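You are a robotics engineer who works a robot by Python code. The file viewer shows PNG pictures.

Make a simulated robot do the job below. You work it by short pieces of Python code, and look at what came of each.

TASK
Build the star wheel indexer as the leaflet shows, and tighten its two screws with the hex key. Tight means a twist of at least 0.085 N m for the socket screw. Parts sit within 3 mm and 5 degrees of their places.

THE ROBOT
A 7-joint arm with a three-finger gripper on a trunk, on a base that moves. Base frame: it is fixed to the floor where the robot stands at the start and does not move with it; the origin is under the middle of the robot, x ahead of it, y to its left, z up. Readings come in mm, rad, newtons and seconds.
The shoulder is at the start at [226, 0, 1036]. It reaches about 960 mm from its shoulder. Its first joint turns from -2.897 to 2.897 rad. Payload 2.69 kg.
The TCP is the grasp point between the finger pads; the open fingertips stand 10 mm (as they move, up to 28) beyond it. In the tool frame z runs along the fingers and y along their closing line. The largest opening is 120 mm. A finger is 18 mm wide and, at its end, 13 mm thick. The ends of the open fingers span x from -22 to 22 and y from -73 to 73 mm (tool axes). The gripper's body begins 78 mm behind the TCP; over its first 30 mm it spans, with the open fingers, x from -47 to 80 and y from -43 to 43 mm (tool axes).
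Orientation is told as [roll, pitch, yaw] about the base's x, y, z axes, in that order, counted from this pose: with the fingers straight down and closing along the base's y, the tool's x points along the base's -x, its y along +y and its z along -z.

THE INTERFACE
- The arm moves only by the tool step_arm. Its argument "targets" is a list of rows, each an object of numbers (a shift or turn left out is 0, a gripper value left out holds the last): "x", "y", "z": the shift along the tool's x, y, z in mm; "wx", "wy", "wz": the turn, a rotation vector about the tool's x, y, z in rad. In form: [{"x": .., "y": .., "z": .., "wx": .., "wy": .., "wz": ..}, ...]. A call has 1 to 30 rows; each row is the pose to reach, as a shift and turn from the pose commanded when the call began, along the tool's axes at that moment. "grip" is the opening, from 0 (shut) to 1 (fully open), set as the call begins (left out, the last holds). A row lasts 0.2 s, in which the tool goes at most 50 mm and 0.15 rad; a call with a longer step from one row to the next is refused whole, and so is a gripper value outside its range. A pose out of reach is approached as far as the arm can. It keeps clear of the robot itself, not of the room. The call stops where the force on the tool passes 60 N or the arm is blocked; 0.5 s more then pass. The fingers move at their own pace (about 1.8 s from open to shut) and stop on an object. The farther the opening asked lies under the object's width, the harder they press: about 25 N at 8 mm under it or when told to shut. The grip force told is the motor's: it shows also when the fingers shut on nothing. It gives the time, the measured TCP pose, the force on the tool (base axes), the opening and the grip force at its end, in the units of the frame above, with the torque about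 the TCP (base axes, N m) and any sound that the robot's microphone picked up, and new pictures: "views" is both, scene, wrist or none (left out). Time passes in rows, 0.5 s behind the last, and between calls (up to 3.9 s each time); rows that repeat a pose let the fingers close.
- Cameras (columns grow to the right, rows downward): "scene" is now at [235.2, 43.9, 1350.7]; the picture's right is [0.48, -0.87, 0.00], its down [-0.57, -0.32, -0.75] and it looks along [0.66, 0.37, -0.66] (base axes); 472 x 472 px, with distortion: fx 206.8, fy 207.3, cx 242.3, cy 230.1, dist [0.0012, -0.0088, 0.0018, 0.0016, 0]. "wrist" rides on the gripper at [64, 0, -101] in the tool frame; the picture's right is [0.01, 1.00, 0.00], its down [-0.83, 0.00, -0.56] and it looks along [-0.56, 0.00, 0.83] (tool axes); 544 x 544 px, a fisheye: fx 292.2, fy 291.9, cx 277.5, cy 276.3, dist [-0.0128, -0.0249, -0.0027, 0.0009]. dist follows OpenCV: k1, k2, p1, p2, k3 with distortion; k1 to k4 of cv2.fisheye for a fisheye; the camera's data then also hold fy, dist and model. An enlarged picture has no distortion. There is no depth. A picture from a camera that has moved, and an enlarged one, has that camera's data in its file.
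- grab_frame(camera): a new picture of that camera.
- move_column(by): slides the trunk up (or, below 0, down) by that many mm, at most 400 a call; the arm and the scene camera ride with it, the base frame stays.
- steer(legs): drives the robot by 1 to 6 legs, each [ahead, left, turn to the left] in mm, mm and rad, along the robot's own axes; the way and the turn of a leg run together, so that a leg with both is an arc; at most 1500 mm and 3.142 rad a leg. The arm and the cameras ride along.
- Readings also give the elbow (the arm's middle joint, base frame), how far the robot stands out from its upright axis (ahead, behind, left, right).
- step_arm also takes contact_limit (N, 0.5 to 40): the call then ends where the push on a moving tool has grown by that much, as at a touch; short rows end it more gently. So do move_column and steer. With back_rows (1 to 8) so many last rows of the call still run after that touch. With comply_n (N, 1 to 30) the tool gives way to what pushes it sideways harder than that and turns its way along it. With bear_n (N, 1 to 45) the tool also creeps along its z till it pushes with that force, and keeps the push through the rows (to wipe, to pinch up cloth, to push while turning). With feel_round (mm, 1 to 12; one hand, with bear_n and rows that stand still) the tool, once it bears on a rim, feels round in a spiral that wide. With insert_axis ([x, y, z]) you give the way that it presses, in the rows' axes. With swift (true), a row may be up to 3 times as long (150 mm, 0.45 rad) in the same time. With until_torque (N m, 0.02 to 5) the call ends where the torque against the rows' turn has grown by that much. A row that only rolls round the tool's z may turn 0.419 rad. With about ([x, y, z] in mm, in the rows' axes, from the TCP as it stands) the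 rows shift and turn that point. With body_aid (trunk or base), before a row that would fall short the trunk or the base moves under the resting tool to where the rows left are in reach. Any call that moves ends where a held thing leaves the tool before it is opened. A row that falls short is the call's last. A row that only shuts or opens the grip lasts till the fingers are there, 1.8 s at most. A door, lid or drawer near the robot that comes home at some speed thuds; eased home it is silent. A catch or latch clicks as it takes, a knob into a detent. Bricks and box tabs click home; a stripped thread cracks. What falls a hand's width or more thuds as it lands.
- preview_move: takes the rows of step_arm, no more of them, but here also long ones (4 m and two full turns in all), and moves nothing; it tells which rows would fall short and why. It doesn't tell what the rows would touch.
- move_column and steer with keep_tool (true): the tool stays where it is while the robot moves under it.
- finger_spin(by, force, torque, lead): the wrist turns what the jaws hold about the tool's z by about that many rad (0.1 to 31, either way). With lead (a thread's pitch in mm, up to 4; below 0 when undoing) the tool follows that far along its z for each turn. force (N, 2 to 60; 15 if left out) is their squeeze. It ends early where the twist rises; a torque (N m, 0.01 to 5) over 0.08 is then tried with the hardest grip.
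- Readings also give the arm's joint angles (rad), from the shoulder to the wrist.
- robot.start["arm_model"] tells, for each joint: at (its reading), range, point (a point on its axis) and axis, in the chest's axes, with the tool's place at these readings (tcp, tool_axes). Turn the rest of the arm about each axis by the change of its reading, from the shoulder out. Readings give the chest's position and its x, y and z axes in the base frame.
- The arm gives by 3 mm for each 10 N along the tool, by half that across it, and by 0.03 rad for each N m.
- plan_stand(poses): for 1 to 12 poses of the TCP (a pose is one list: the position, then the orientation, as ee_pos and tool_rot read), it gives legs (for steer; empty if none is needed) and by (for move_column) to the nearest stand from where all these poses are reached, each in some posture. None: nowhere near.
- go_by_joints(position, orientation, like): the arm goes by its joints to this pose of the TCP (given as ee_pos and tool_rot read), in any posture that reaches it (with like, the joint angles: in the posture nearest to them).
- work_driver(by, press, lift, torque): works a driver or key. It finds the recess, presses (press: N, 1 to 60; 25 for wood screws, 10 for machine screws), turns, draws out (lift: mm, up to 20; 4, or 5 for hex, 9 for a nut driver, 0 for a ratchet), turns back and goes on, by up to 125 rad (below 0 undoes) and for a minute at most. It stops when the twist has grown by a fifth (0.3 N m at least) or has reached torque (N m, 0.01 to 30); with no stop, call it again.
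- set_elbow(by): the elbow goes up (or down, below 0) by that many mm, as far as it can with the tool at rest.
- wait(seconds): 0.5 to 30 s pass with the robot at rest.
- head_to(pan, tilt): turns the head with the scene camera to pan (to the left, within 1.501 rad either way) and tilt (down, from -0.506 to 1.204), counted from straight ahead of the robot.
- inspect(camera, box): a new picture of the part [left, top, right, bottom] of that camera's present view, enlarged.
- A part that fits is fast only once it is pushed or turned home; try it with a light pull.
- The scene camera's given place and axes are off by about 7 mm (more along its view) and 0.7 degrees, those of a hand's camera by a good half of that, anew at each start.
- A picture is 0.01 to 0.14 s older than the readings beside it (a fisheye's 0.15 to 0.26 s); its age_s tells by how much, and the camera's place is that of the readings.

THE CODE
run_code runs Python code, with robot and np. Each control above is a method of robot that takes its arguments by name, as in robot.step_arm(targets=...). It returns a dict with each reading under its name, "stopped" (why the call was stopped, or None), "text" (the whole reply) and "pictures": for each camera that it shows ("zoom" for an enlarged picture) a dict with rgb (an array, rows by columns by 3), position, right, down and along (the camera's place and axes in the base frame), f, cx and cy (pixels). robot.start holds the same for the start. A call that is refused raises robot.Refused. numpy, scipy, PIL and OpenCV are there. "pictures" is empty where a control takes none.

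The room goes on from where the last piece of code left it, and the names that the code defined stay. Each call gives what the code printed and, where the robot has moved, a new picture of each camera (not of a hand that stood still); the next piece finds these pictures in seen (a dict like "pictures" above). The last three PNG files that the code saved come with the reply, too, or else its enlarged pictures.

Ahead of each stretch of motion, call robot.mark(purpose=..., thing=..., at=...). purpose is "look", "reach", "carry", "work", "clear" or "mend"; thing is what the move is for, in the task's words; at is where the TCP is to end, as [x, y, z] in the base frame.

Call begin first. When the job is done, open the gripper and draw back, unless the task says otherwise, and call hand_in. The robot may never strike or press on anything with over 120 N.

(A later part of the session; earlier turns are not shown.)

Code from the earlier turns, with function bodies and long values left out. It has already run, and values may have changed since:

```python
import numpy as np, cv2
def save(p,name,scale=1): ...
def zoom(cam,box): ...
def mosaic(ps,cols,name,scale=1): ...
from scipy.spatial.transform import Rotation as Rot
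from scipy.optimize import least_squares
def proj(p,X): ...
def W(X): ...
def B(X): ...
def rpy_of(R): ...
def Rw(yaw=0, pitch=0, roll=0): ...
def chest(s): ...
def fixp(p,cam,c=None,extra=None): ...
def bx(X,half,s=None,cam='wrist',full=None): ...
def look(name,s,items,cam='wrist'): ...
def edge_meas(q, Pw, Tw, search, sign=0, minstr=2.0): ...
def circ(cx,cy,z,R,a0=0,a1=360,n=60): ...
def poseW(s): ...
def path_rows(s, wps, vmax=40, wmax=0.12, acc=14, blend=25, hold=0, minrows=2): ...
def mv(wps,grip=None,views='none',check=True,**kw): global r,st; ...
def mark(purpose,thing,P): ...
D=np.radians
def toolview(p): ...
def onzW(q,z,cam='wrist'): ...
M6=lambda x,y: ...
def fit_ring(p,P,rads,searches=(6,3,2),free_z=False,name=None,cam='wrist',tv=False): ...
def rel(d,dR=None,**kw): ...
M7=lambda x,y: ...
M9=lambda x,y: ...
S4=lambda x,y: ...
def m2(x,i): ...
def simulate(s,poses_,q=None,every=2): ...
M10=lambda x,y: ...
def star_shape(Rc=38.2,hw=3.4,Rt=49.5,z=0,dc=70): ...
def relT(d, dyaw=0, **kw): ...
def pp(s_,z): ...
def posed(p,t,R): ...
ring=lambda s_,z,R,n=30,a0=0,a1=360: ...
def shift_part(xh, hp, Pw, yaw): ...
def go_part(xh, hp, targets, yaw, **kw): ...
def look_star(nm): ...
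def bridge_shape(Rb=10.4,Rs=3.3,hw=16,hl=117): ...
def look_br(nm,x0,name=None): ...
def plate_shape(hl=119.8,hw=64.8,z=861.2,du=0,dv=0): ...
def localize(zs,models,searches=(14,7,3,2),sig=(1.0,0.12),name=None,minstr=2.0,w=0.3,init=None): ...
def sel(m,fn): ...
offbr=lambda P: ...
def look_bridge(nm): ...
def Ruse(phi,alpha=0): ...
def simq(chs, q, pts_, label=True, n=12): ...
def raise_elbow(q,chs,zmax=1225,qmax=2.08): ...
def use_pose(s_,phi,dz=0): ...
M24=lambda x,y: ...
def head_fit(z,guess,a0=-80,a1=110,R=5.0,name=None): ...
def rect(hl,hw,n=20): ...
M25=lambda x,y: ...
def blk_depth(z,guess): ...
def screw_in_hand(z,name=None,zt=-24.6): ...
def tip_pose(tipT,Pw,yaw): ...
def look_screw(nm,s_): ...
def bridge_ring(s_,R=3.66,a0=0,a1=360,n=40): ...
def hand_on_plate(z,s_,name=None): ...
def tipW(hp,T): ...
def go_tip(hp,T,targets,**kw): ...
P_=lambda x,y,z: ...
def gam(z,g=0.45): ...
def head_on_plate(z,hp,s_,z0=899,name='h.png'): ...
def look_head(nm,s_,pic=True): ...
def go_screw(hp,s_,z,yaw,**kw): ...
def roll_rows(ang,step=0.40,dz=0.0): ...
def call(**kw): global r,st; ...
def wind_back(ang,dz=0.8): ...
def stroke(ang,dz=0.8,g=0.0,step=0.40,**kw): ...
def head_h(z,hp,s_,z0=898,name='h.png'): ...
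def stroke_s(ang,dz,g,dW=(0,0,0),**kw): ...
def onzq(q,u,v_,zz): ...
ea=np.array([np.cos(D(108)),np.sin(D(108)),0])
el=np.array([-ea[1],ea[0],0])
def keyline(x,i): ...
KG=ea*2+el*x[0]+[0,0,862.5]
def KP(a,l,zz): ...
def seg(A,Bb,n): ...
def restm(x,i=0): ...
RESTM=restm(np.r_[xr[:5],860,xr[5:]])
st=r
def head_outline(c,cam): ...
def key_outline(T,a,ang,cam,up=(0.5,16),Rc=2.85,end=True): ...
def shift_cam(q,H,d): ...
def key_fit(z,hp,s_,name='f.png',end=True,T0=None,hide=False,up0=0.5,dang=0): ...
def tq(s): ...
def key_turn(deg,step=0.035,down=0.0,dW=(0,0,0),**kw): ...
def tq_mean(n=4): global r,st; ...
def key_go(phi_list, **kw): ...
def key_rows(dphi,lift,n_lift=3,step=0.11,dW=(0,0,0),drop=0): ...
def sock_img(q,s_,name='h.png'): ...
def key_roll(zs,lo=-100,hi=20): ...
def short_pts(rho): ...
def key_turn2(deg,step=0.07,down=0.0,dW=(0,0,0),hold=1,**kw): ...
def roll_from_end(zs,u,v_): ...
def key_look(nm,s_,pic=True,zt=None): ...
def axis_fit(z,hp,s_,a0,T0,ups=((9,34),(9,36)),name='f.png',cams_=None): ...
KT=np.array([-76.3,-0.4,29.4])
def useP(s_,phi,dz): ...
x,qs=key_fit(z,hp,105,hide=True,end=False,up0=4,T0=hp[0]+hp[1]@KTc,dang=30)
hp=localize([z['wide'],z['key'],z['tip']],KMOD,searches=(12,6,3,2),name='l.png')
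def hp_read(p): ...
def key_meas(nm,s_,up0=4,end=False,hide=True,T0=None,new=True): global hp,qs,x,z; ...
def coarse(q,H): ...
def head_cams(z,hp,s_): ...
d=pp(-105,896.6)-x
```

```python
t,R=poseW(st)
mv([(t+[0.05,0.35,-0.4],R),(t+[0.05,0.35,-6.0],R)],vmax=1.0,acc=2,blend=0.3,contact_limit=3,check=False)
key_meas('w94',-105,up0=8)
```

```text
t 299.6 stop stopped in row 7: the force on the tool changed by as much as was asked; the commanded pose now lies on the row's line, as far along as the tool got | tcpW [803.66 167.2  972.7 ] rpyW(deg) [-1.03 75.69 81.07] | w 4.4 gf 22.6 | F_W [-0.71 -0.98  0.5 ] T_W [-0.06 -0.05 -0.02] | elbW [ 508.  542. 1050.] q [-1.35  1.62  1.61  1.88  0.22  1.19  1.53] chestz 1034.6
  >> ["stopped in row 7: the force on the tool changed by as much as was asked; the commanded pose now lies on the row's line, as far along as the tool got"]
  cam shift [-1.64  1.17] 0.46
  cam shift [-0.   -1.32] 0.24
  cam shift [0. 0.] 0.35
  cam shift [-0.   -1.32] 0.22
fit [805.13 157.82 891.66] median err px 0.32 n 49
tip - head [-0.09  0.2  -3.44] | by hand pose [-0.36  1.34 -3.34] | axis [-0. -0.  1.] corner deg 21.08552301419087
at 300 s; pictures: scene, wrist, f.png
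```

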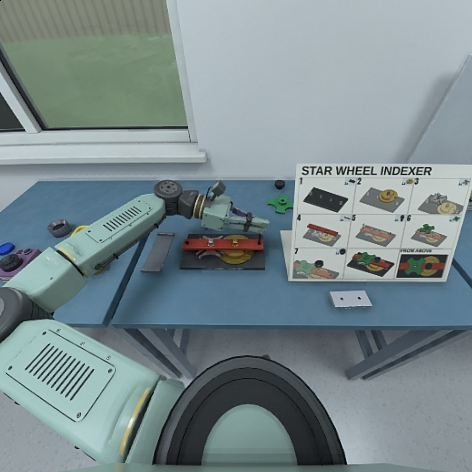

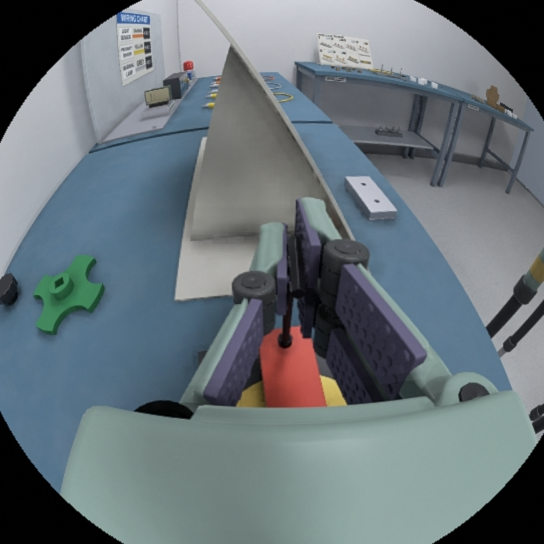

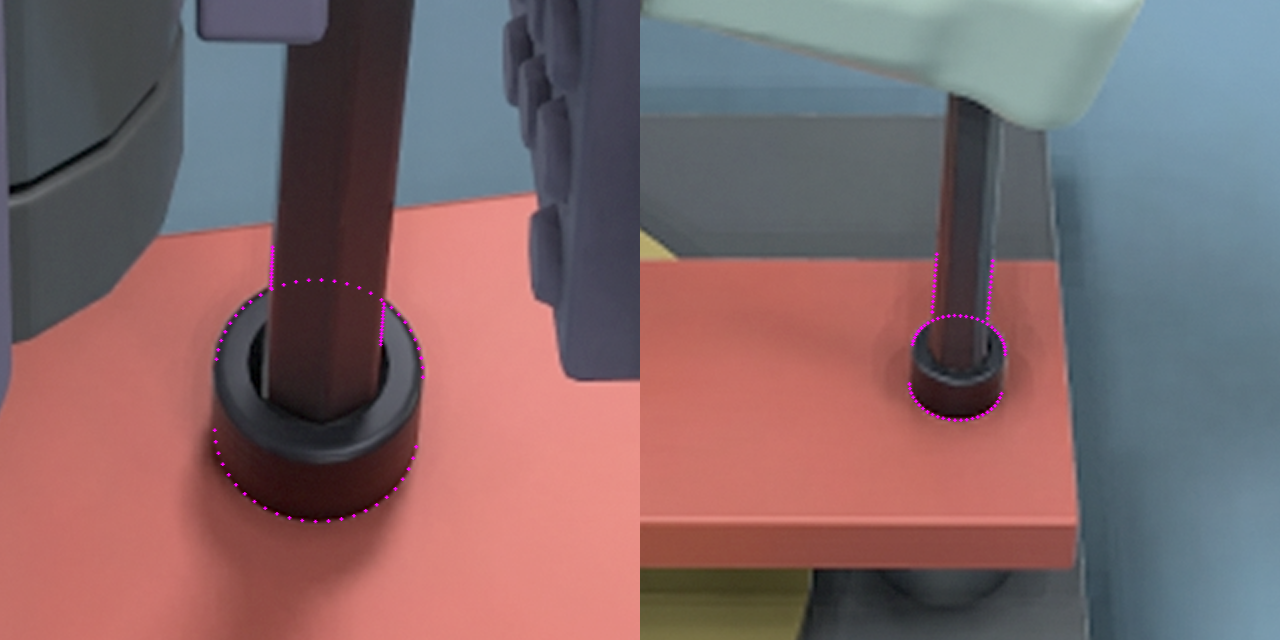

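```python
key_turn2(42,step=0.06,down=0.5,dW=(-0.1,-0.15,0),until_torque=0.15)
tq_mean(4)
z=key_look('w95',-105)
```

```text
t 303.8 stop None | tcpW [811.35 166.32 974.1 ] rpyW(deg) [-0.86 75.57 39.13] | w 4.4 gf 23.2 | F_W [1.59 0.28 3.4 ] T_W [-0.   -0.2   0.09] | elbW [ 654.  456. 1041.] q [-0.87  1.59  1.6   1.37  0.25  1.93  1.7 ] chestz 1034.7
   phi -140.0 torque on key axis 0.081
torque on key axis [0.08 0.1  0.07 0.06] mean 0.076 meanF [1.51 0.15 4.03]
at 306 s; pictures: scene, wrist, a.png
```

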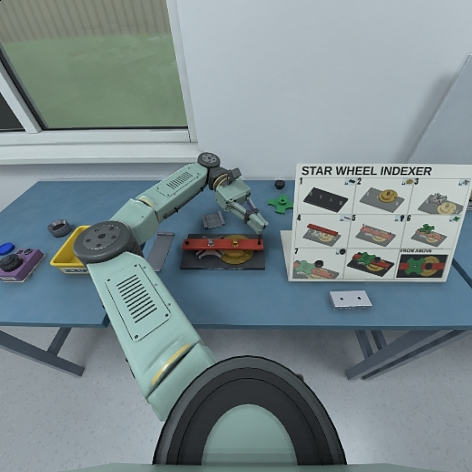

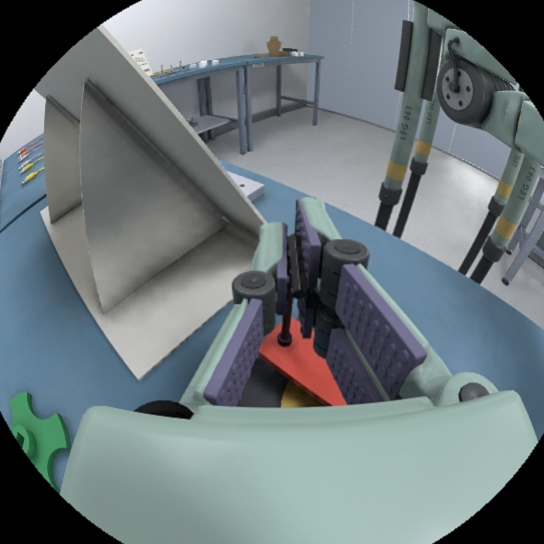

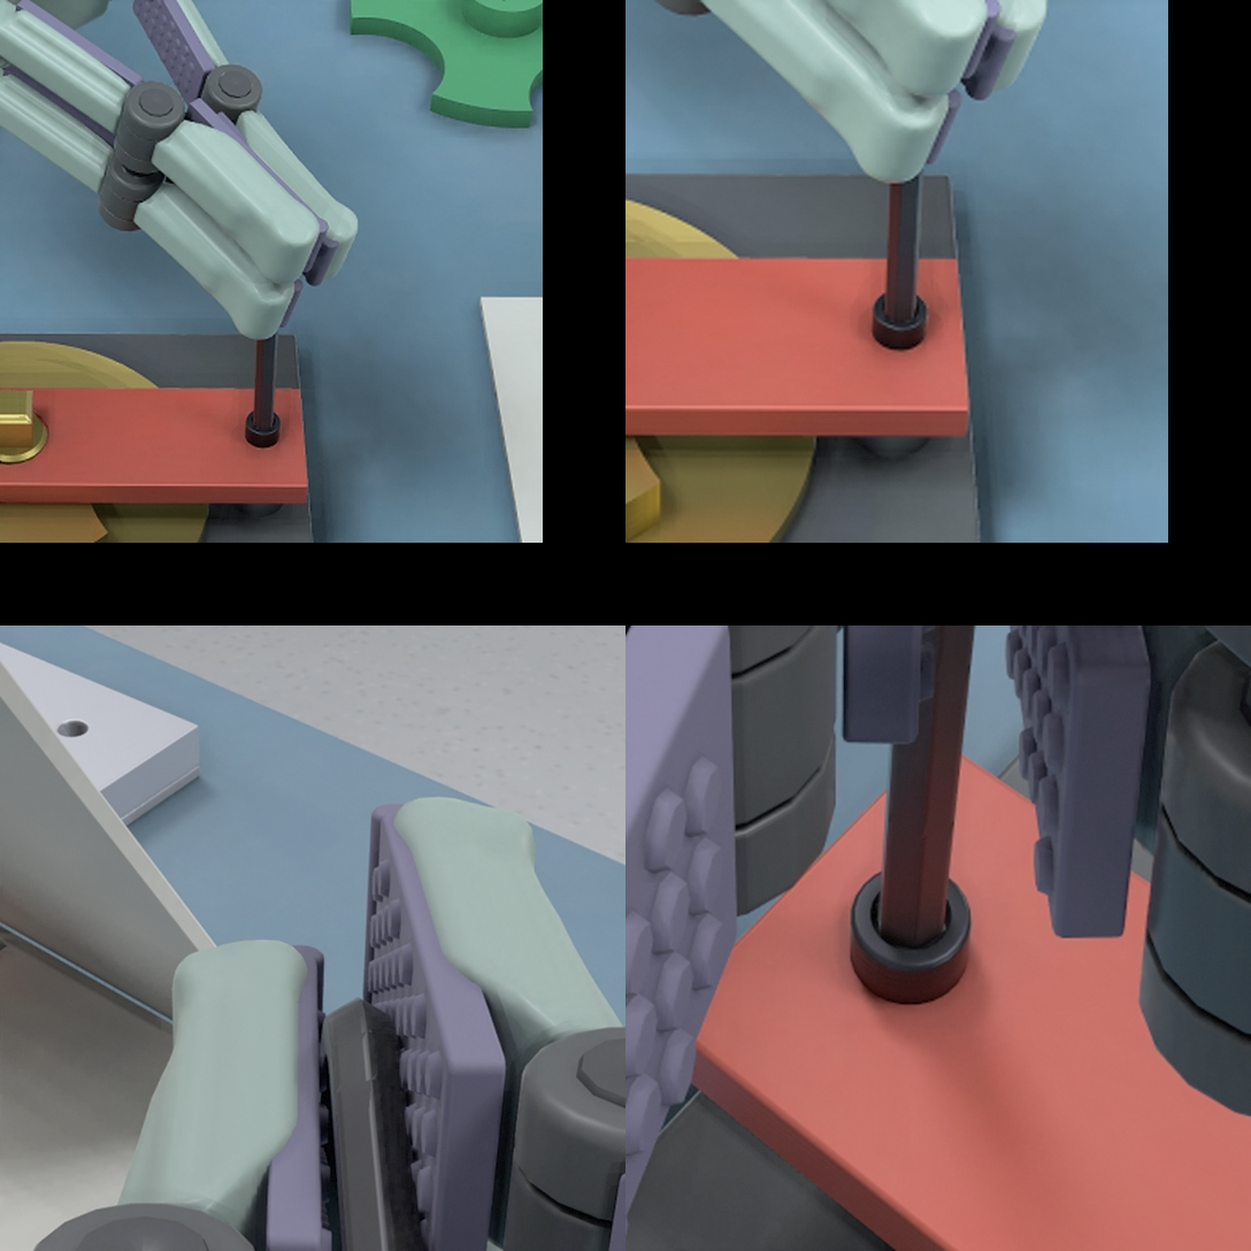

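```python
t,R=poseW(st); ax=R.T@np.array([0,0,1.]); up=R.T@np.array([0,0,1.])
rows=[]
seq=[(2.5,0.2),(6.5,0.7),(9,1.5),(9.5,4.5),(10,8),(13,10.5)]+[(a_,11) for a_ in (19,26,33,40,47,54,61,66.5,69.5,69.5)]
for a_,h_ in seq:
    w=ax*D(a_); s_=up*h_; rows.append(dict(x=float(s_[0]),y=float(s_[1]),z=float(s_[2]),wx=float(w[0]),wy=float(w[1]),wz=float(w[2])))
call(targets=rows,about=[float(v_) for v_ in KT])
key_meas('w96',-105,up0=4); sock_img(qs[0],-105)
```

```text
t 309.6 stop None | tcpW [800.77 168.01 982.9 ] rpyW(deg) [ -0.46  75.69 109.03] | w 4.4 gf 22.3 | F_W [-0.   -0.51  0.9 ] T_W [ 0.01 -0.02  0.  ] | elbW [ 413.  561. 1068.] q [-1.62  1.67  1.61  2.24  0.24  0.63  1.38] chestz 1034.9
  cam shift [-1.05  1.08] 0.25
  cam shift [-0.1  -1.32] 0.21
  cam shift [ 0. -0.] 0.25
  cam shift [-0.09 -1.33] 0.24
fit [805.15 157.28 900.2 ] median err px 0.7 n 49
tip - head [-0.07 -0.34  5.1 ] | by hand pose [-0.91  0.99  5.21] | axis [0. 0. 1.] corner deg 48.57126609956421
at 310 s; pictures: scene, wrist, f.png, h.png
```

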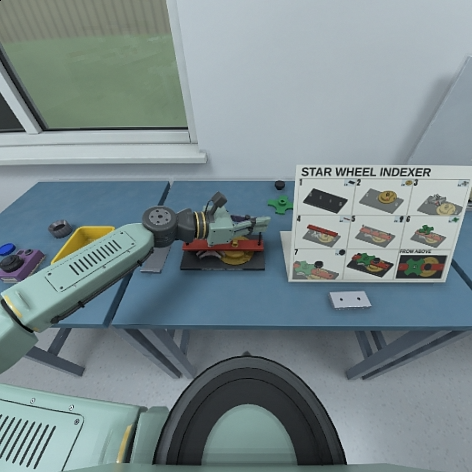

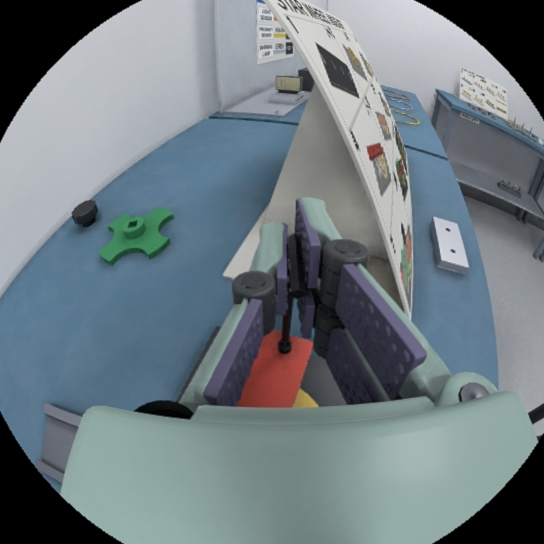

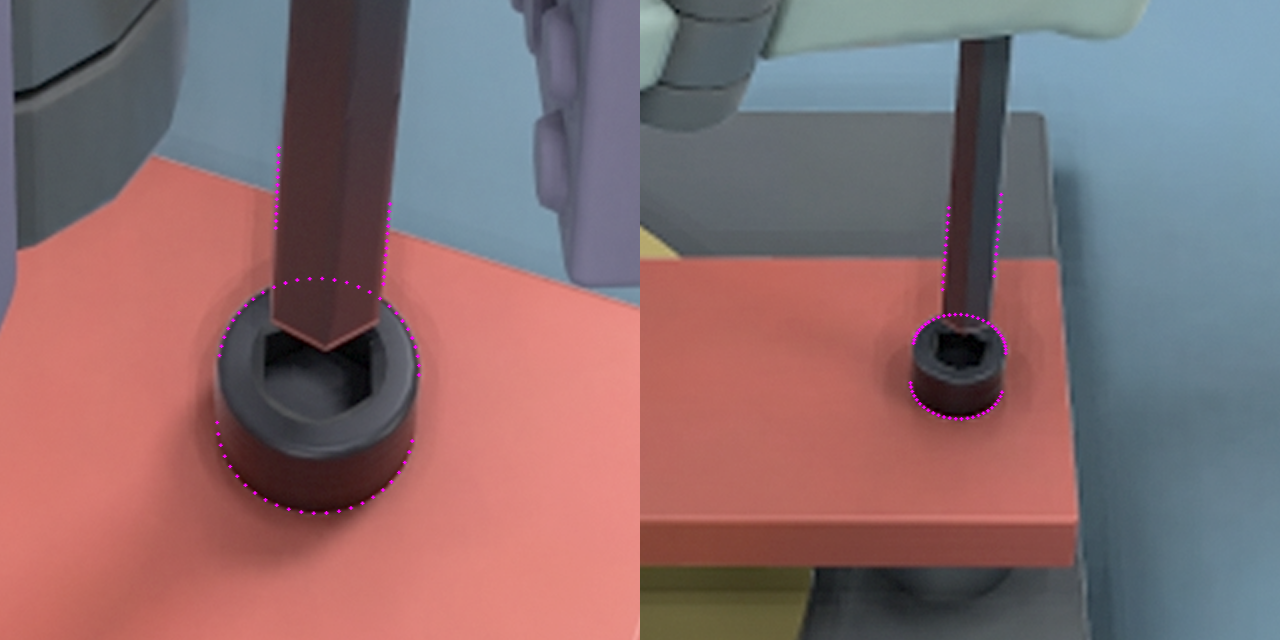

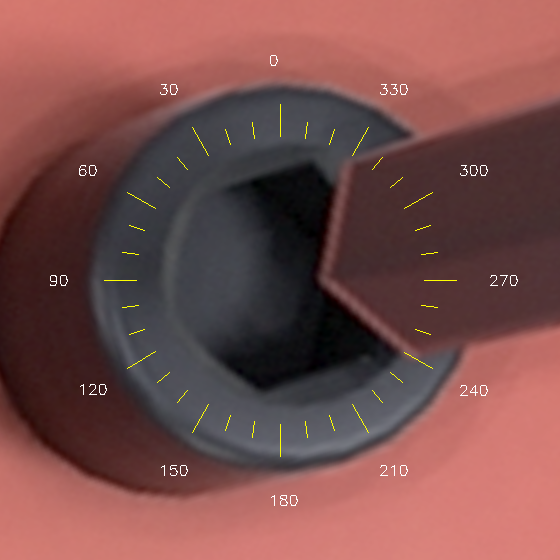

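```python
t,R=poseW(st)
mv([(t+[0.1,0.3,-1.5],R),(t+[0.1,0.3,-10.5],R)],vmax=1.2,acc=2,blend=0.5,contact_limit=3,check=False)
key_meas('w97',-105,up0=8)
```

```text
t 311.9 stop None | tcpW [799.   167.86 973.  ] rpyW(deg) [ -0.46  75.57 109.03] | w 4.4 gf 23.5 | F_W [0.01 1.02 0.7 ] T_W [ 0.04 -0.05  0.03] | elbW [ 408.  560. 1066.] q [-1.62  1.66  1.63  2.24  0.26  0.62  1.39] chestz 1034.9
  cam shift [-1.53  1.71] 0.37
  cam shift [ 0.02 -1.31] 0.25
  cam shift [0.   0.01] 0.44
  cam shift [ 0.03 -1.31] 0.24
fit [805.12 157.71 891.86] median err px 0.49 n 49
tip - head [-0.1   0.09 -3.24] | by hand pose [-1.02  1.75 -3.14] | axis [ 0. -0.  1.] corner deg 48.48389795649777
at 312 s; pictures: scene, wrist, f.png
```

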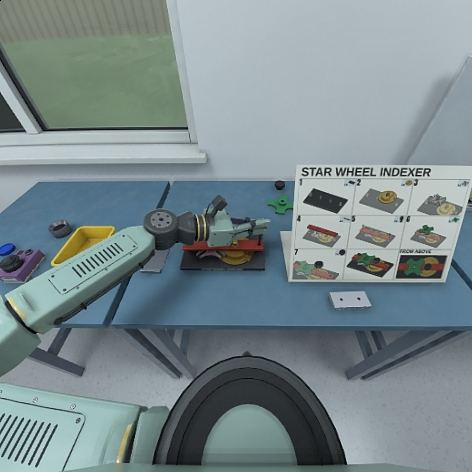

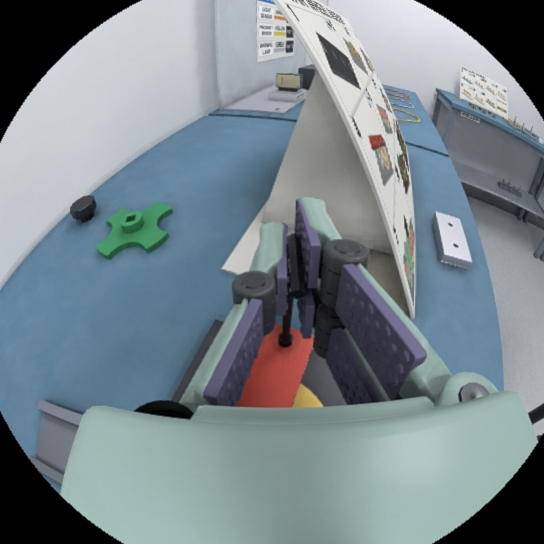

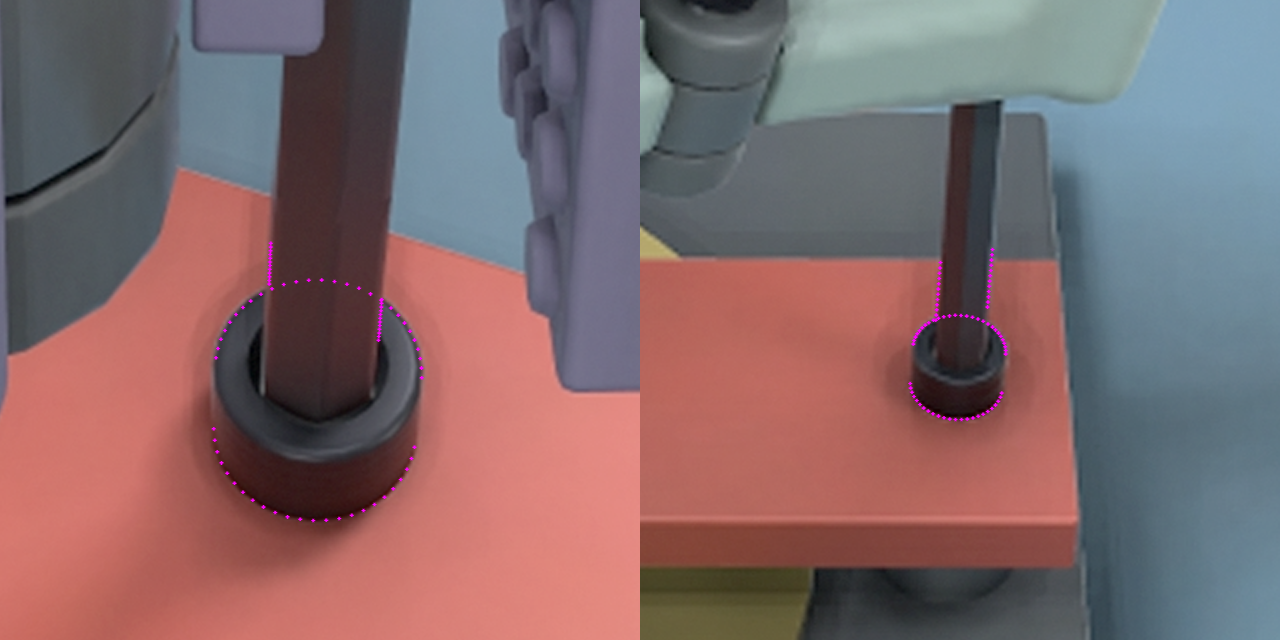

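```python
key_turn2(37,step=0.06,down=0.2,dW=(0,0.1,0),until_torque=0.17)
tq_mean(5)
z=key_look('w98',-105,pic=False); mosaic([gam(z['short'],0.7),gam(z['tip'],0.7)],2,'a.png',1.1)
```

```text
t 316.1 stop None | tcpW [805.03 168.35 974.6 ] rpyW(deg) [-1.49 75.69 71.16] | w 4.4 gf 23.1 | F_W [ 1.01 -1.03  2.  ] T_W [-0.02 -0.07  0.11] | elbW [ 544.  528. 1045.] q [-1.24  1.61  1.6   1.75  0.22  1.36  1.56] chestz 1031.6
   phi -107.3 torque on key axis 0.098
torque on key axis [0.12 0.12 0.11 0.1  0.1 ] mean 0.108 meanF [ 0.08 -0.56  2.92]
at 319 s; pictures: scene, wrist, a.png
```

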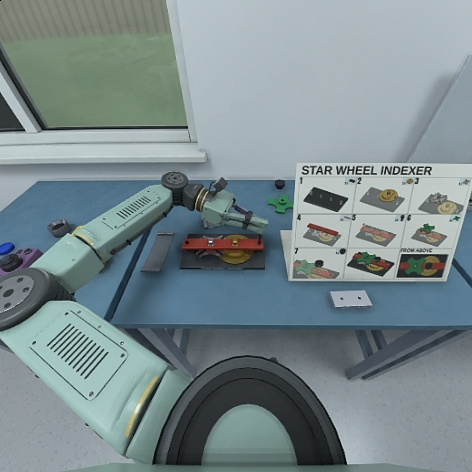

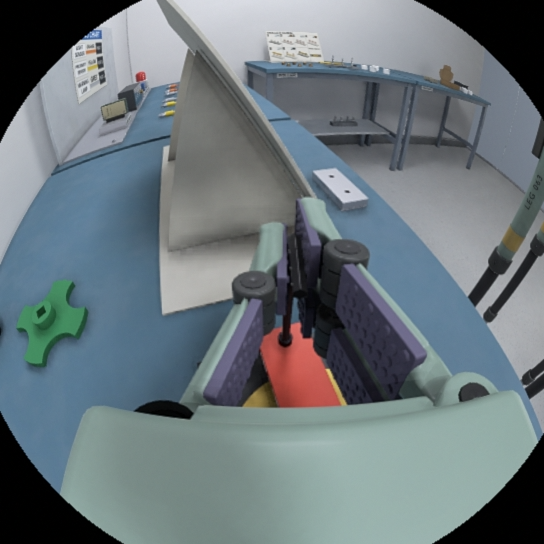

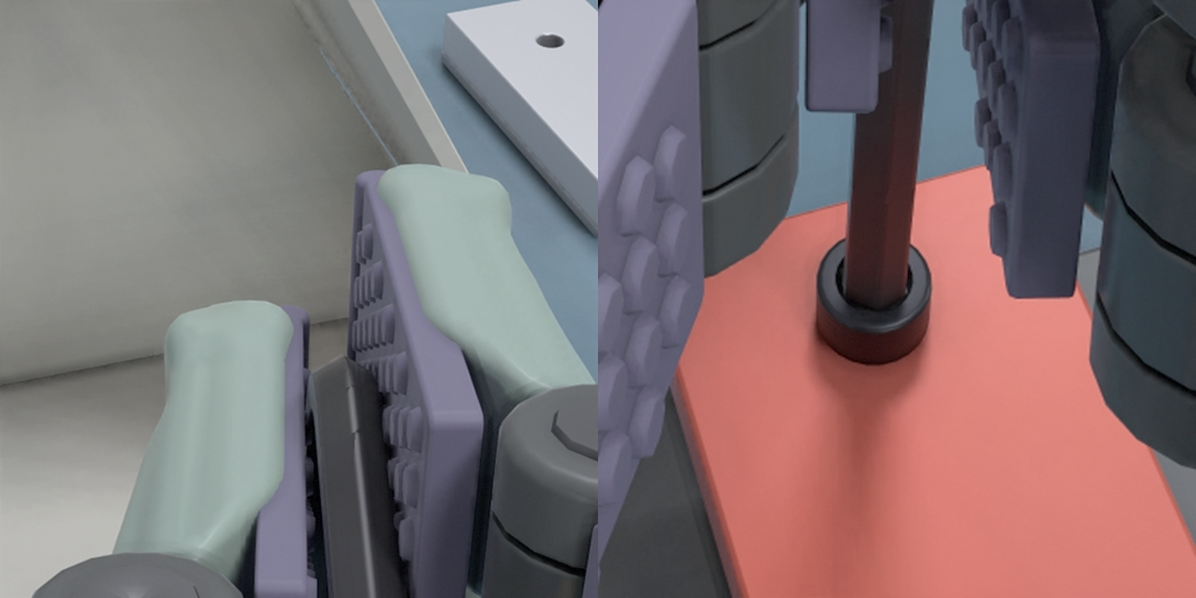

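```python
key_turn2(12,step=0.05,down=0.0,until_torque=0.10)
tq_mean(5)
```

```text
t 320.5 stop stopped in row 4: the torque grew by the amount asked; the commanded pose is now the measured one | tcpW [807.1  168.02 974.5 ] rpyW(deg) [-0.63 75.52 64.86] | w 4.4 gf 23.3 | F_W [ 0.18 -0.14  0.1 ] T_W [ 0.05 -0.06  0.12] | elbW [ 567.  520. 1044.] q [-1.16  1.59  1.61  1.66  0.23  1.49  1.59] chestz 1038.2
  >> ['stopped in row 4: the torque grew by the amount asked; the commanded pose is now the measured one']
   phi -114.5 torque on key axis 0.118
torque on key axis [0.05 0.1  0.04 0.14 0.09] mean 0.086 meanF [-0.79 -0.02 -8.59]
at 323 s; pictures: scene, wrist
```

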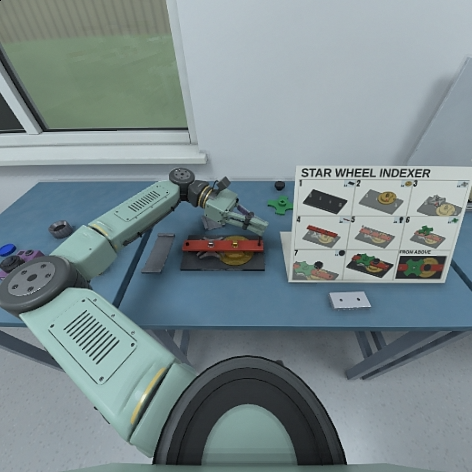

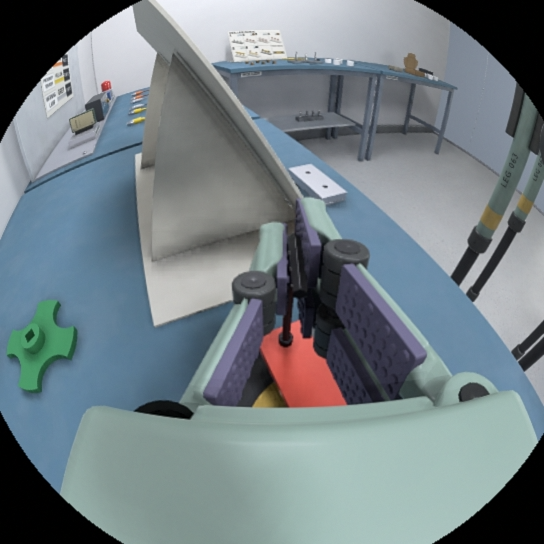

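```python
key_turn2(6,step=0.04,down=1.5,until_torque=0.12)
tq_mean(5)
z=key_look('w99',-105)
```

```text
t 324.9 stop None | tcpW [808.43 167.54 972.6 ] rpyW(deg) [-1.38 75.63 58.56] | w 4.4 gf 23.4 | F_W [-0.47 -2.25 -0.1 ] T_W [-0.06  0.    0.15] | elbW [ 588.  505. 1045.] q [-1.09  1.59  1.6   1.59  0.24  1.59  1.62] chestz 1038.2
   phi -120.0 torque on key axis 0.145
torque on key axis [0.16 0.16 0.18 0.13 0.12] mean 0.15 meanF [-0.31 -1.82  0.22]
at 327 s; pictures: scene, wrist, a.png
```

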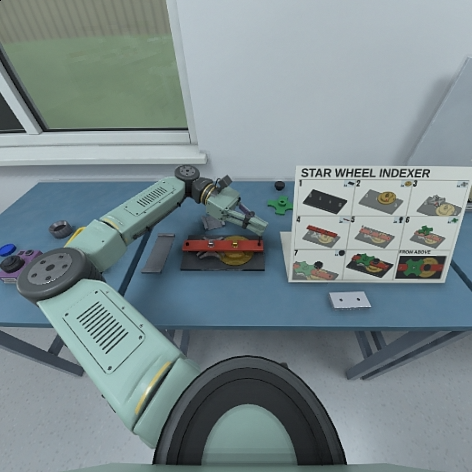

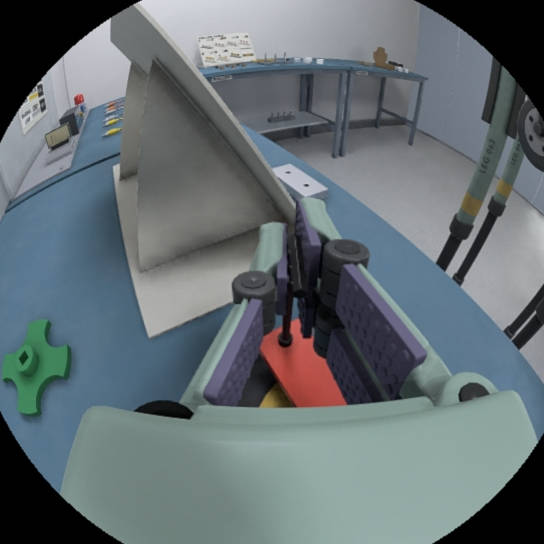

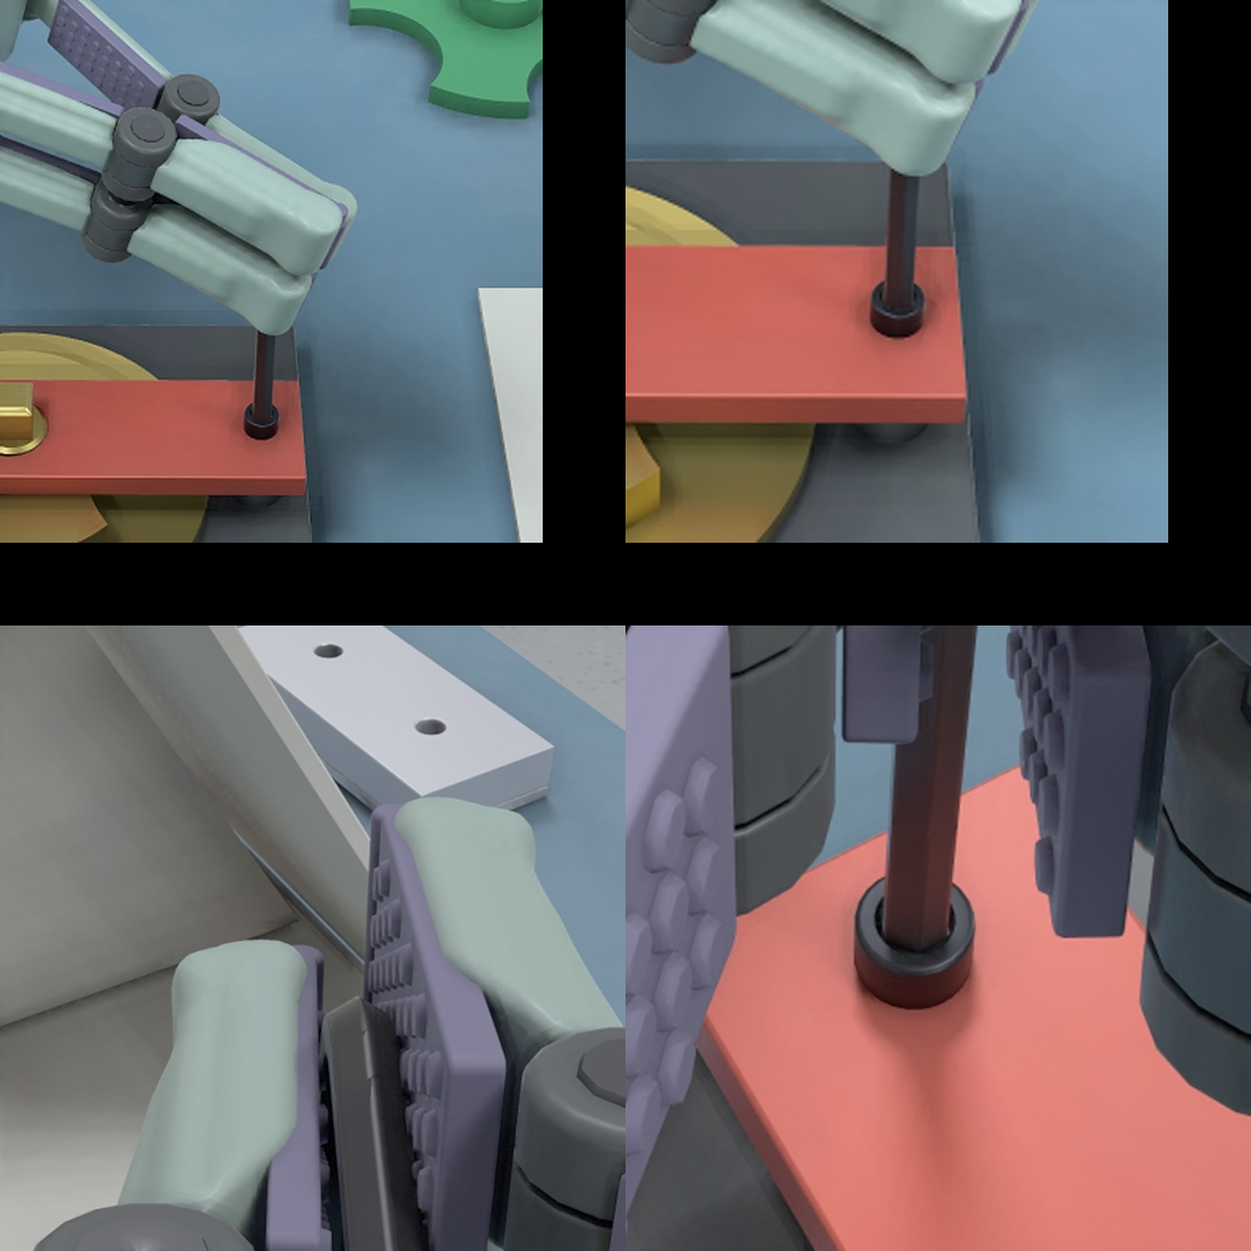

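```python
KD=np.array([-0.968,0,0.25]); KD/=np.linalg.norm(KD); KTc=np.array([-76.2,-0.6,30.3])
def rest_pose(gam_,th,al=38.3,lat=3.0,gap=0.7):
    R1=Rw(D(108))@Rot.from_euler('y',-D(gam_)).as_matrix(); k=R1@KD; R2=Rot.from_rotvec(k*D(th)).as_matrix()@R1
    piv=KTc-KD*28.6; io=np.arcsin(-k[2]); P=KP(al,lat,860+2.9/np.cos(io)+gap+(al-36.8)*-np.tan(io))-R2@piv
    return P,R2,np.degrees(io)
def tips(P,R,w):
    out={}
    for nm,xs,ys in (('pair bend side',(4,22),(w/2,w/2+13)),('pair tip side',(-22,-4),(w/2,w/2+13)),('single',(-9,9),(-w/2,-w/2-13))):
        C=np.array([P+R@[x_,y_,29.0 if abs(y_)<w/2+1 else 27.5] for x_ in xs for y_ in ys]); out[nm]=(np.round([(C@ea).min(),(C@ea).max()],1),np.round([(C@el+979.21).min(),(C@el+979.21).max()],1),C[:,2].min().round(1))
    return out
for g_ in (-1,-2,-3):
    P,R2,io=rest_pose(g_,21); print(g_,P,io,'tip z',(P+R2@KTc)[2],'bend',(P+R2@(KTc-KD*92.8))[2]); print('  ',tips(P,R2,5)); print('  ',tips(P,R2,17))
Pr,Rr,_=rest_pose(-2,21)
t,R=poseW(st); qn=np.array(st['joint angles']); chs=W(chest(st)[0])
q=simq(chs,qn,[('up',*useP(-105,-110,35)),('mid',Pr+[-20,-20,70],Rr),('rest',Pr,Rr)])
```

```text
-1 [934.47 293.19 886.83] 15.481034373530393 tip z 855.6598297046102 bend 880.4299488735307
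   {'pair bend side': (array([-31.6, -12.4]), array([12.6, 25.9]), np.float64(860.6)), 'pair tip side': (array([-5.7, 13.5]), array([10.3, 23.5]), np.float64(859.8)), 'single': (array([-20.4,  -1.2]), array([-5.9,  8.4]), np.float64(855.4))}
   {'pair bend side': (array([-31. , -11.9]), array([18.2, 31.5]), np.float64(862.7)), 'pair tip side': (array([-5.1, 14. ]), array([15.9, 29.1]), np.float64(861.8)), 'single': (array([-20.9,  -1.8]), array([-11.5,   2.8]), np.float64(853.3))}
-2 [934.34 293.59 887.66] 16.481034373530395 tip z 855.1667139679779 bend 881.4938835155732
   {'pair bend side': (array([-31.6, -12.4]), array([12.6, 25.9]), np.float64(861.5)), 'pair tip side': (array([-5.8, 13.5]), array([10.3, 23.5]), np.float64(860.2)), 'single': (array([-20.5,  -1.3]), array([-5.9,  8.4]), np.float64(856.1))}
   {'pair bend side': (array([-31. , -11.8]), array([18.2, 31.5]), np.float64(863.6)), 'pair tip side': (array([-5.1, 14.1]), array([15.9, 29.1]), np.float64(862.3)), 'single': (array([-21.1,  -1.9]), array([-11.5,   2.8]), np.float64(854.0))}
-3 [934.21 294.   888.48] 17.48103437353039 tip z 854.6768583533114 bend 882.5530587687003
   {'pair bend side': (array([-31.6, -12.3]), array([12.6, 25.9]), np.float64(862.4)), 'pair tip side': (array([-5.8, 13.5]), array([10.3, 23.5]), np.float64(860.7)), 'single': (array([-20.6,  -1.4]), array([-5.9,  8.4]), np.float64(856.8))}
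   {'pair bend side': (array([-31. , -11.6]), array([18.2, 31.5]), np.float64(864.5)), 'pair tip side': (array([-5.1, 14.2]), array([15.9, 29.1]), np.float64(862.7)), 'single': (array([-21.2,  -2. ]), array([-11.5,   2.8]), np.float64(854.7))}
  up       [-1.21  1.64  1.56  1.71  0.19  1.42  1.53] elb [ 554.  523. 1062.] wr [ 886.  381. 1066.] leaf [373 300  87] err 0.0 q6min 1.42
  mid      [-0.75  2.13  1.99  1.26  0.68  1.68  1.04] elb [ 642.  391. 1217.] wr [ 991.  303. 1178.] leaf [365 265  97] err 0.0 q6min 1.44
  rest     [-0.72  2.01  2.06  1.2   0.76  1.61  1.09] elb [ 663.  397. 1176.] wr [1011.  323. 1108.] leaf [352 265 237] err 0.0 q6min 1.61
at 327 s; pictures: none, as the robot has not moved
```

```python
mark('clear','right socket screw',poseW(st)[0]+[0,0,10])
t,R=poseW(st); ax=R.T@np.array([0,0,1.]); up=ax
rows=[]
for a_,h_ in ((2.5,0.0),(7,0.2),(10,0.8),(10.5,4),(10.5,10)):
    w=ax*D(a_); s_=up*h_; rows.append(dict(x=float(s_[0]),y=float(s_[1]),z=float(s_[2]),wx=float(w[0]),wy=float(w[1]),wz=float(w[2])))
call(targets=rows,about=[float(v_) for v_ in KT])
z=key_look('w100',-105,pic=False); mosaic([gam(z['scene'],0.7),gam(z['tip'],0.7)],2,'a.png',1.0)
Pr,Rr,_=rest_pose(-1.5,21)
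t,R=poseW(st)
wps=[(t+[3,6,28],R),(Pr+[-8,-8,55],Rr),(Pr+[0,0,16],Rr)]
rows,ps=path_rows(st,wps,vmax=30,wmax=0.125,acc=12); simulate(st,ps); print([(P+R_@KTc).round() for P,R_ in ps][::2]); print(robot.preview_move(targets=rows)['text'])
```

```text
t 329.5 stop None | tcpW [807.03 168.65 981.  ] rpyW(deg) [-0.63 75.34 69.73] | w 4.4 gf 22.4 | F_W [-0.12 -0.59 -0.2 ] T_W [0.02 0.01 0.02] | elbW [ 550.  527. 1049.] q [-1.21  1.62  1.59  1.72  0.21  1.41  1.56] chestz 1032.2
0 [808. 170. 986.] q [-1.21  1.63  1.58  1.72  0.2   1.41  1.56] elb [ 551.  525. 1052.] leaf [374, 309, 92] cam 167 err 0.0
2 [ 818.  182. 1004.] q [-1.2   1.7   1.57  1.67  0.2   1.45  1.5 ] elb [ 554.  521. 1079.] leaf [374, 315, 103] cam 171 err 0.0
4 [839. 202. 993.] q [-1.16  1.83  1.62  1.59  0.28  1.49  1.41] elb [ 564.  507. 1122.] leaf [374, 316, 130] cam 168 err 0.0
6 [860. 222. 980.] q [-1.09  1.94  1.69  1.51  0.36  1.52  1.33] elb [ 579.  485. 1157.] leaf [374, 312, 158] cam 167 err 0.0
8 [881. 242. 968.] q [-1.    2.02  1.78  1.42  0.46  1.57  1.24] elb [ 599.  458. 1183.] leaf [374, 304, 188] cam 170 err 0.0
10 [902. 262. 956.] q [-0.88  2.08  1.88  1.33  0.56  1.62  1.16] elb [ 622.  427. 1198.] leaf [371, 292, 218] cam 181 err 0.0
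12 [923. 282. 941.] q [-0.76  2.1   2.    1.23  0.68  1.67  1.08] elb [ 647.  396. 1200.] leaf [360, 276, 249] cam 201 err 0.0
14 [933. 292. 909.] q [-0.72  2.05  2.05  1.19  0.73  1.65  1.08] elb [ 660.  392. 1184.] leaf [351, 275, 270] cam 225 err 0.0
15 [934. 293. 903.] q [-0.72  2.04  2.05  1.19  0.74  1.65  1.08] elb [ 662.  393. 1181.] leaf [350, 276, 273] cam 229 err 0.0
[array([805., 160., 905.]), array([814., 179., 922.]), array([831., 217., 912.]), array([848., 255., 906.]), array([865., 291., 904.]), array([881., 323., 906.]), array([897., 351., 906.]), array([907., 363., 877.])]
every row is in reach
at 330 s; pictures: scene, wrist, a.png
```

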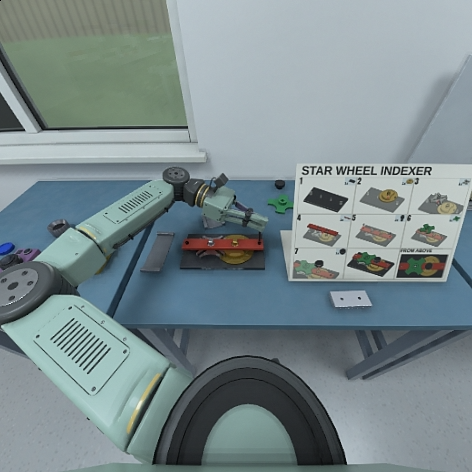

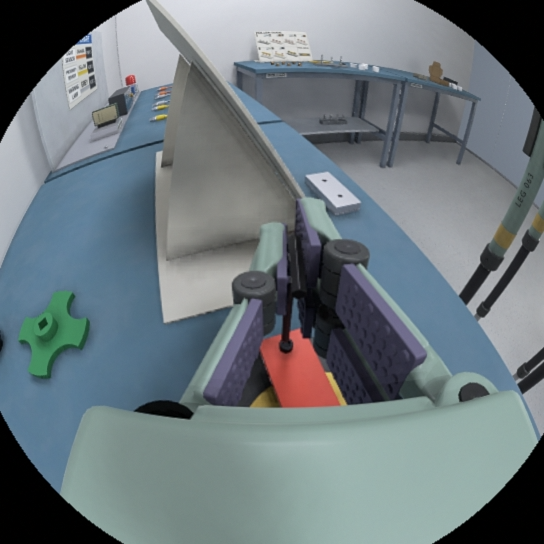

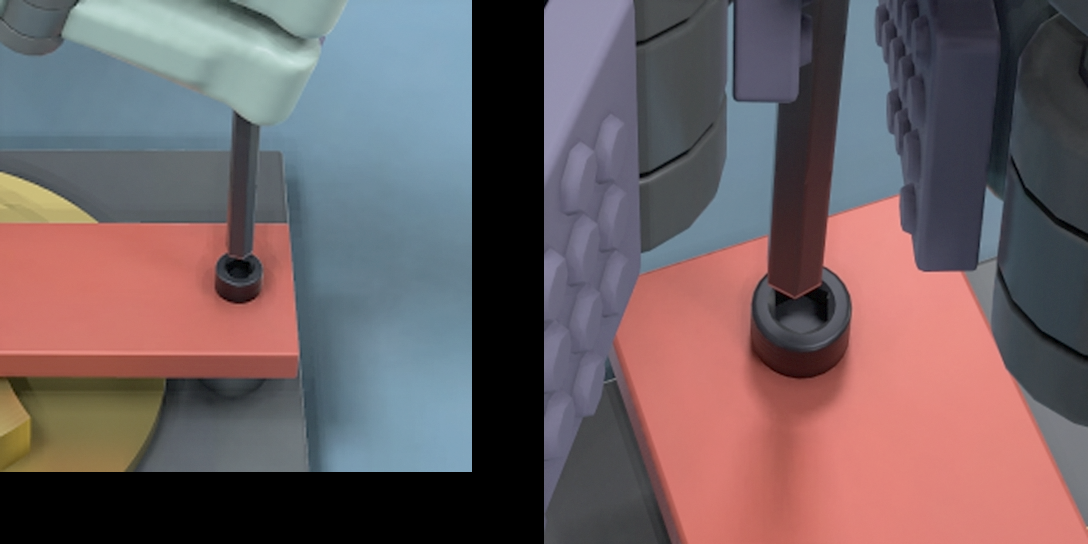

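```python
mark('carry','hex key',Pr)
wps=[(t+[8,6,34],R),(Pr+[-8,-8,55],Rr),(Pr+[0,0,16],Rr)]
mv(wps,vmax=30,wmax=0.125,acc=12,hold=1)
v=look('w101',st,dict(key=(KP(2,-12,860),115))); z=v['z']
RESTM2=sel(RESTM,lambda P:np.abs(P[:,2]-862.5)>0.1)
hp=localize([z['key']],RESTM2,searches=(16,8,4,2),name='l.png'); print(hp[0],np.degrees(rpy_of(hp[1])),'target',Pr,np.degrees(rpy_of(Rr)))
save(zoom('scene',bx(KG+[0,0,15],24,cam='scene'))['rgb'],'s.png') if False else mosaic([zoom('scene',bx(KG+[0,0,15],24,cam='scene'))],1,'s.png',1.4)
```

```text
t 333.9 stop None | tcpW [935.43 294.44 901.9 ] rpyW(deg) [ 20.     2.41 102.9 ] | w 4.4 gf 23.4 | F_W [-0.53 -0.6   0.4 ] T_W [-0.03 -0.03  0.  ] | elbW [ 664.  409. 1150.] q [-0.76  1.94  1.88  1.19  0.89  1.72  1.01] chestz 1031.3
loc [ 1.08  0.57 -2.45 -0.02 -0.   -0.18] median px 0.17 83
[937.29 292.71 900.12] [ 20.9    2.39 102.71] target [934.4  293.39 887.25] [ 20.17   2.42 102.85]
at 334 s; pictures: scene, wrist, l.png, s.png
```

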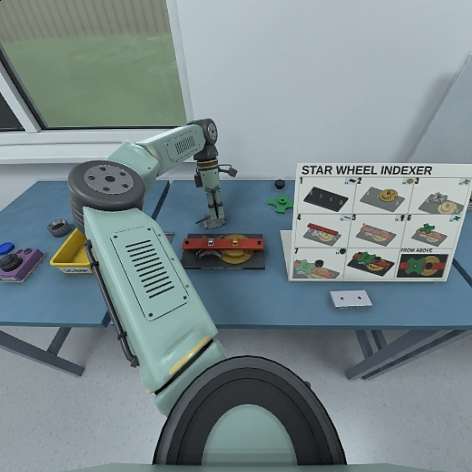

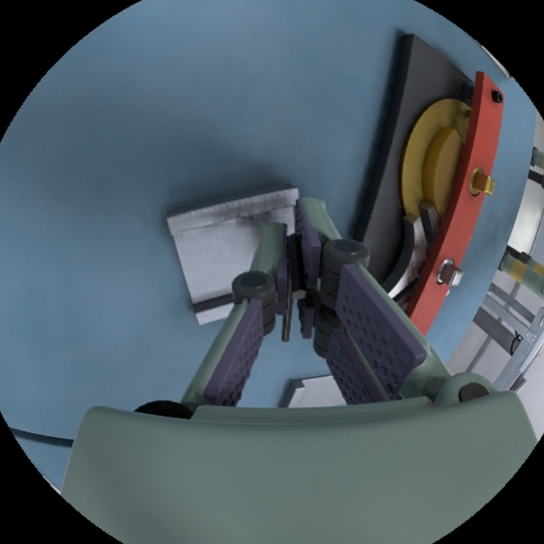

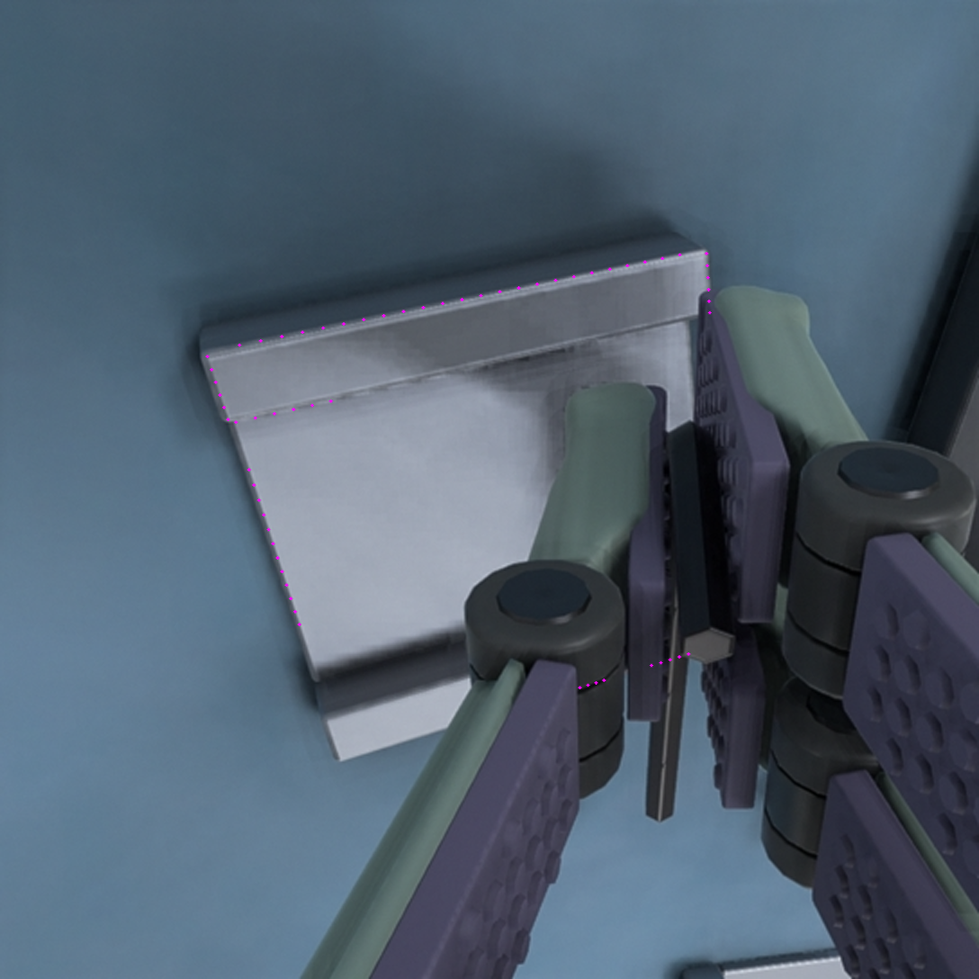

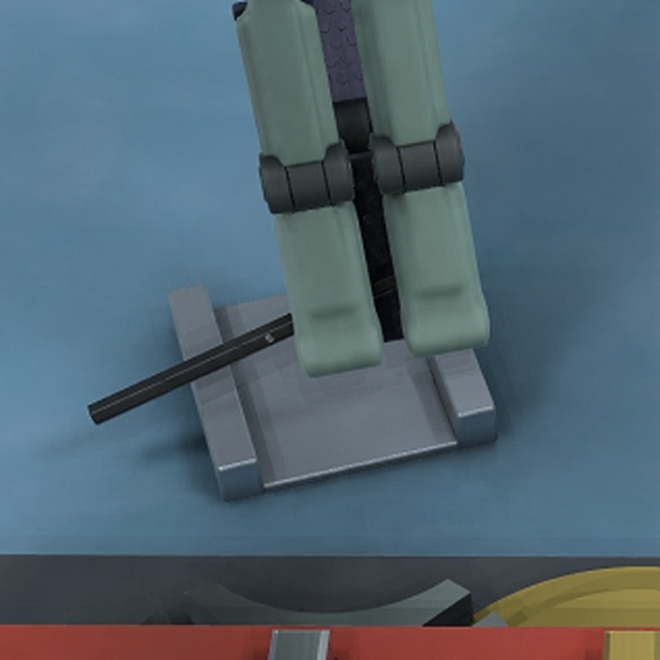

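```python
t,R=poseW(st); d=Pr-hp[0]+[0.8,0.25,-1.0]
mv([(t+[d[0],d[1],d[2]*0.5],R),(t+d,R)],vmax=2.5,acc=2.5,blend=2,contact_limit=2.5,check=False)
v=look('w102',st,dict(key=(KP(2,-12,860),115))); z=v['z']
hp=localize([z['key']],RESTM2,searches=(16,8,4,2)); print(hp[0],np.degrees(rpy_of(hp[1])),'target',Pr); print(tips(*hp,5),tips(*hp,17))
mosaic([z['key'],zoom('scene',bx(KG+[0,0,10],24,cam='scene'))],2,'a.png',1.15)
```

```text
t 335.6 stop None | tcpW [932.14 295.33 889.  ] rpyW(deg) [ 20.     2.41 102.9 ] | w 4.4 gf 22.9 | F_W [0.14 0.69 0.  ] T_W [-0.05 -0.01  0.01] | elbW [ 660.  416. 1147.] q [-0.77  1.93  1.88  1.21  0.9   1.7   1.01] chestz 1031.2
loc [ 2.96 -0.27  2.29 -0.02 -0.01 -0.14] median px 0.1 81
[934.44 292.14 890.57] [ 20.99   2.44 102.7 ] target [934.4  293.39 887.25]
{'pair bend side': (array([-32.7, -13.5]), array([13.4, 26.6]), np.float64(864.6)), 'pair tip side': (array([-6.9, 12.4]), array([11. , 24.2]), np.float64(863.5)), 'single': (array([-21.6,  -2.4]), array([-5.1,  9.2]), np.float64(859.0))} {'pair bend side': (array([-32.1, -12.9]), array([18.9, 32.1]), np.float64(866.7)), 'pair tip side': (array([-6.3, 13. ]), array([16.5, 29.7]), np.float64(865.6)), 'single': (array([-22.2,  -3. ]), array([-10.7,   3.6]), np.float64(856.8))}
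at 336 s; pictures: scene, wrist, a.png
```

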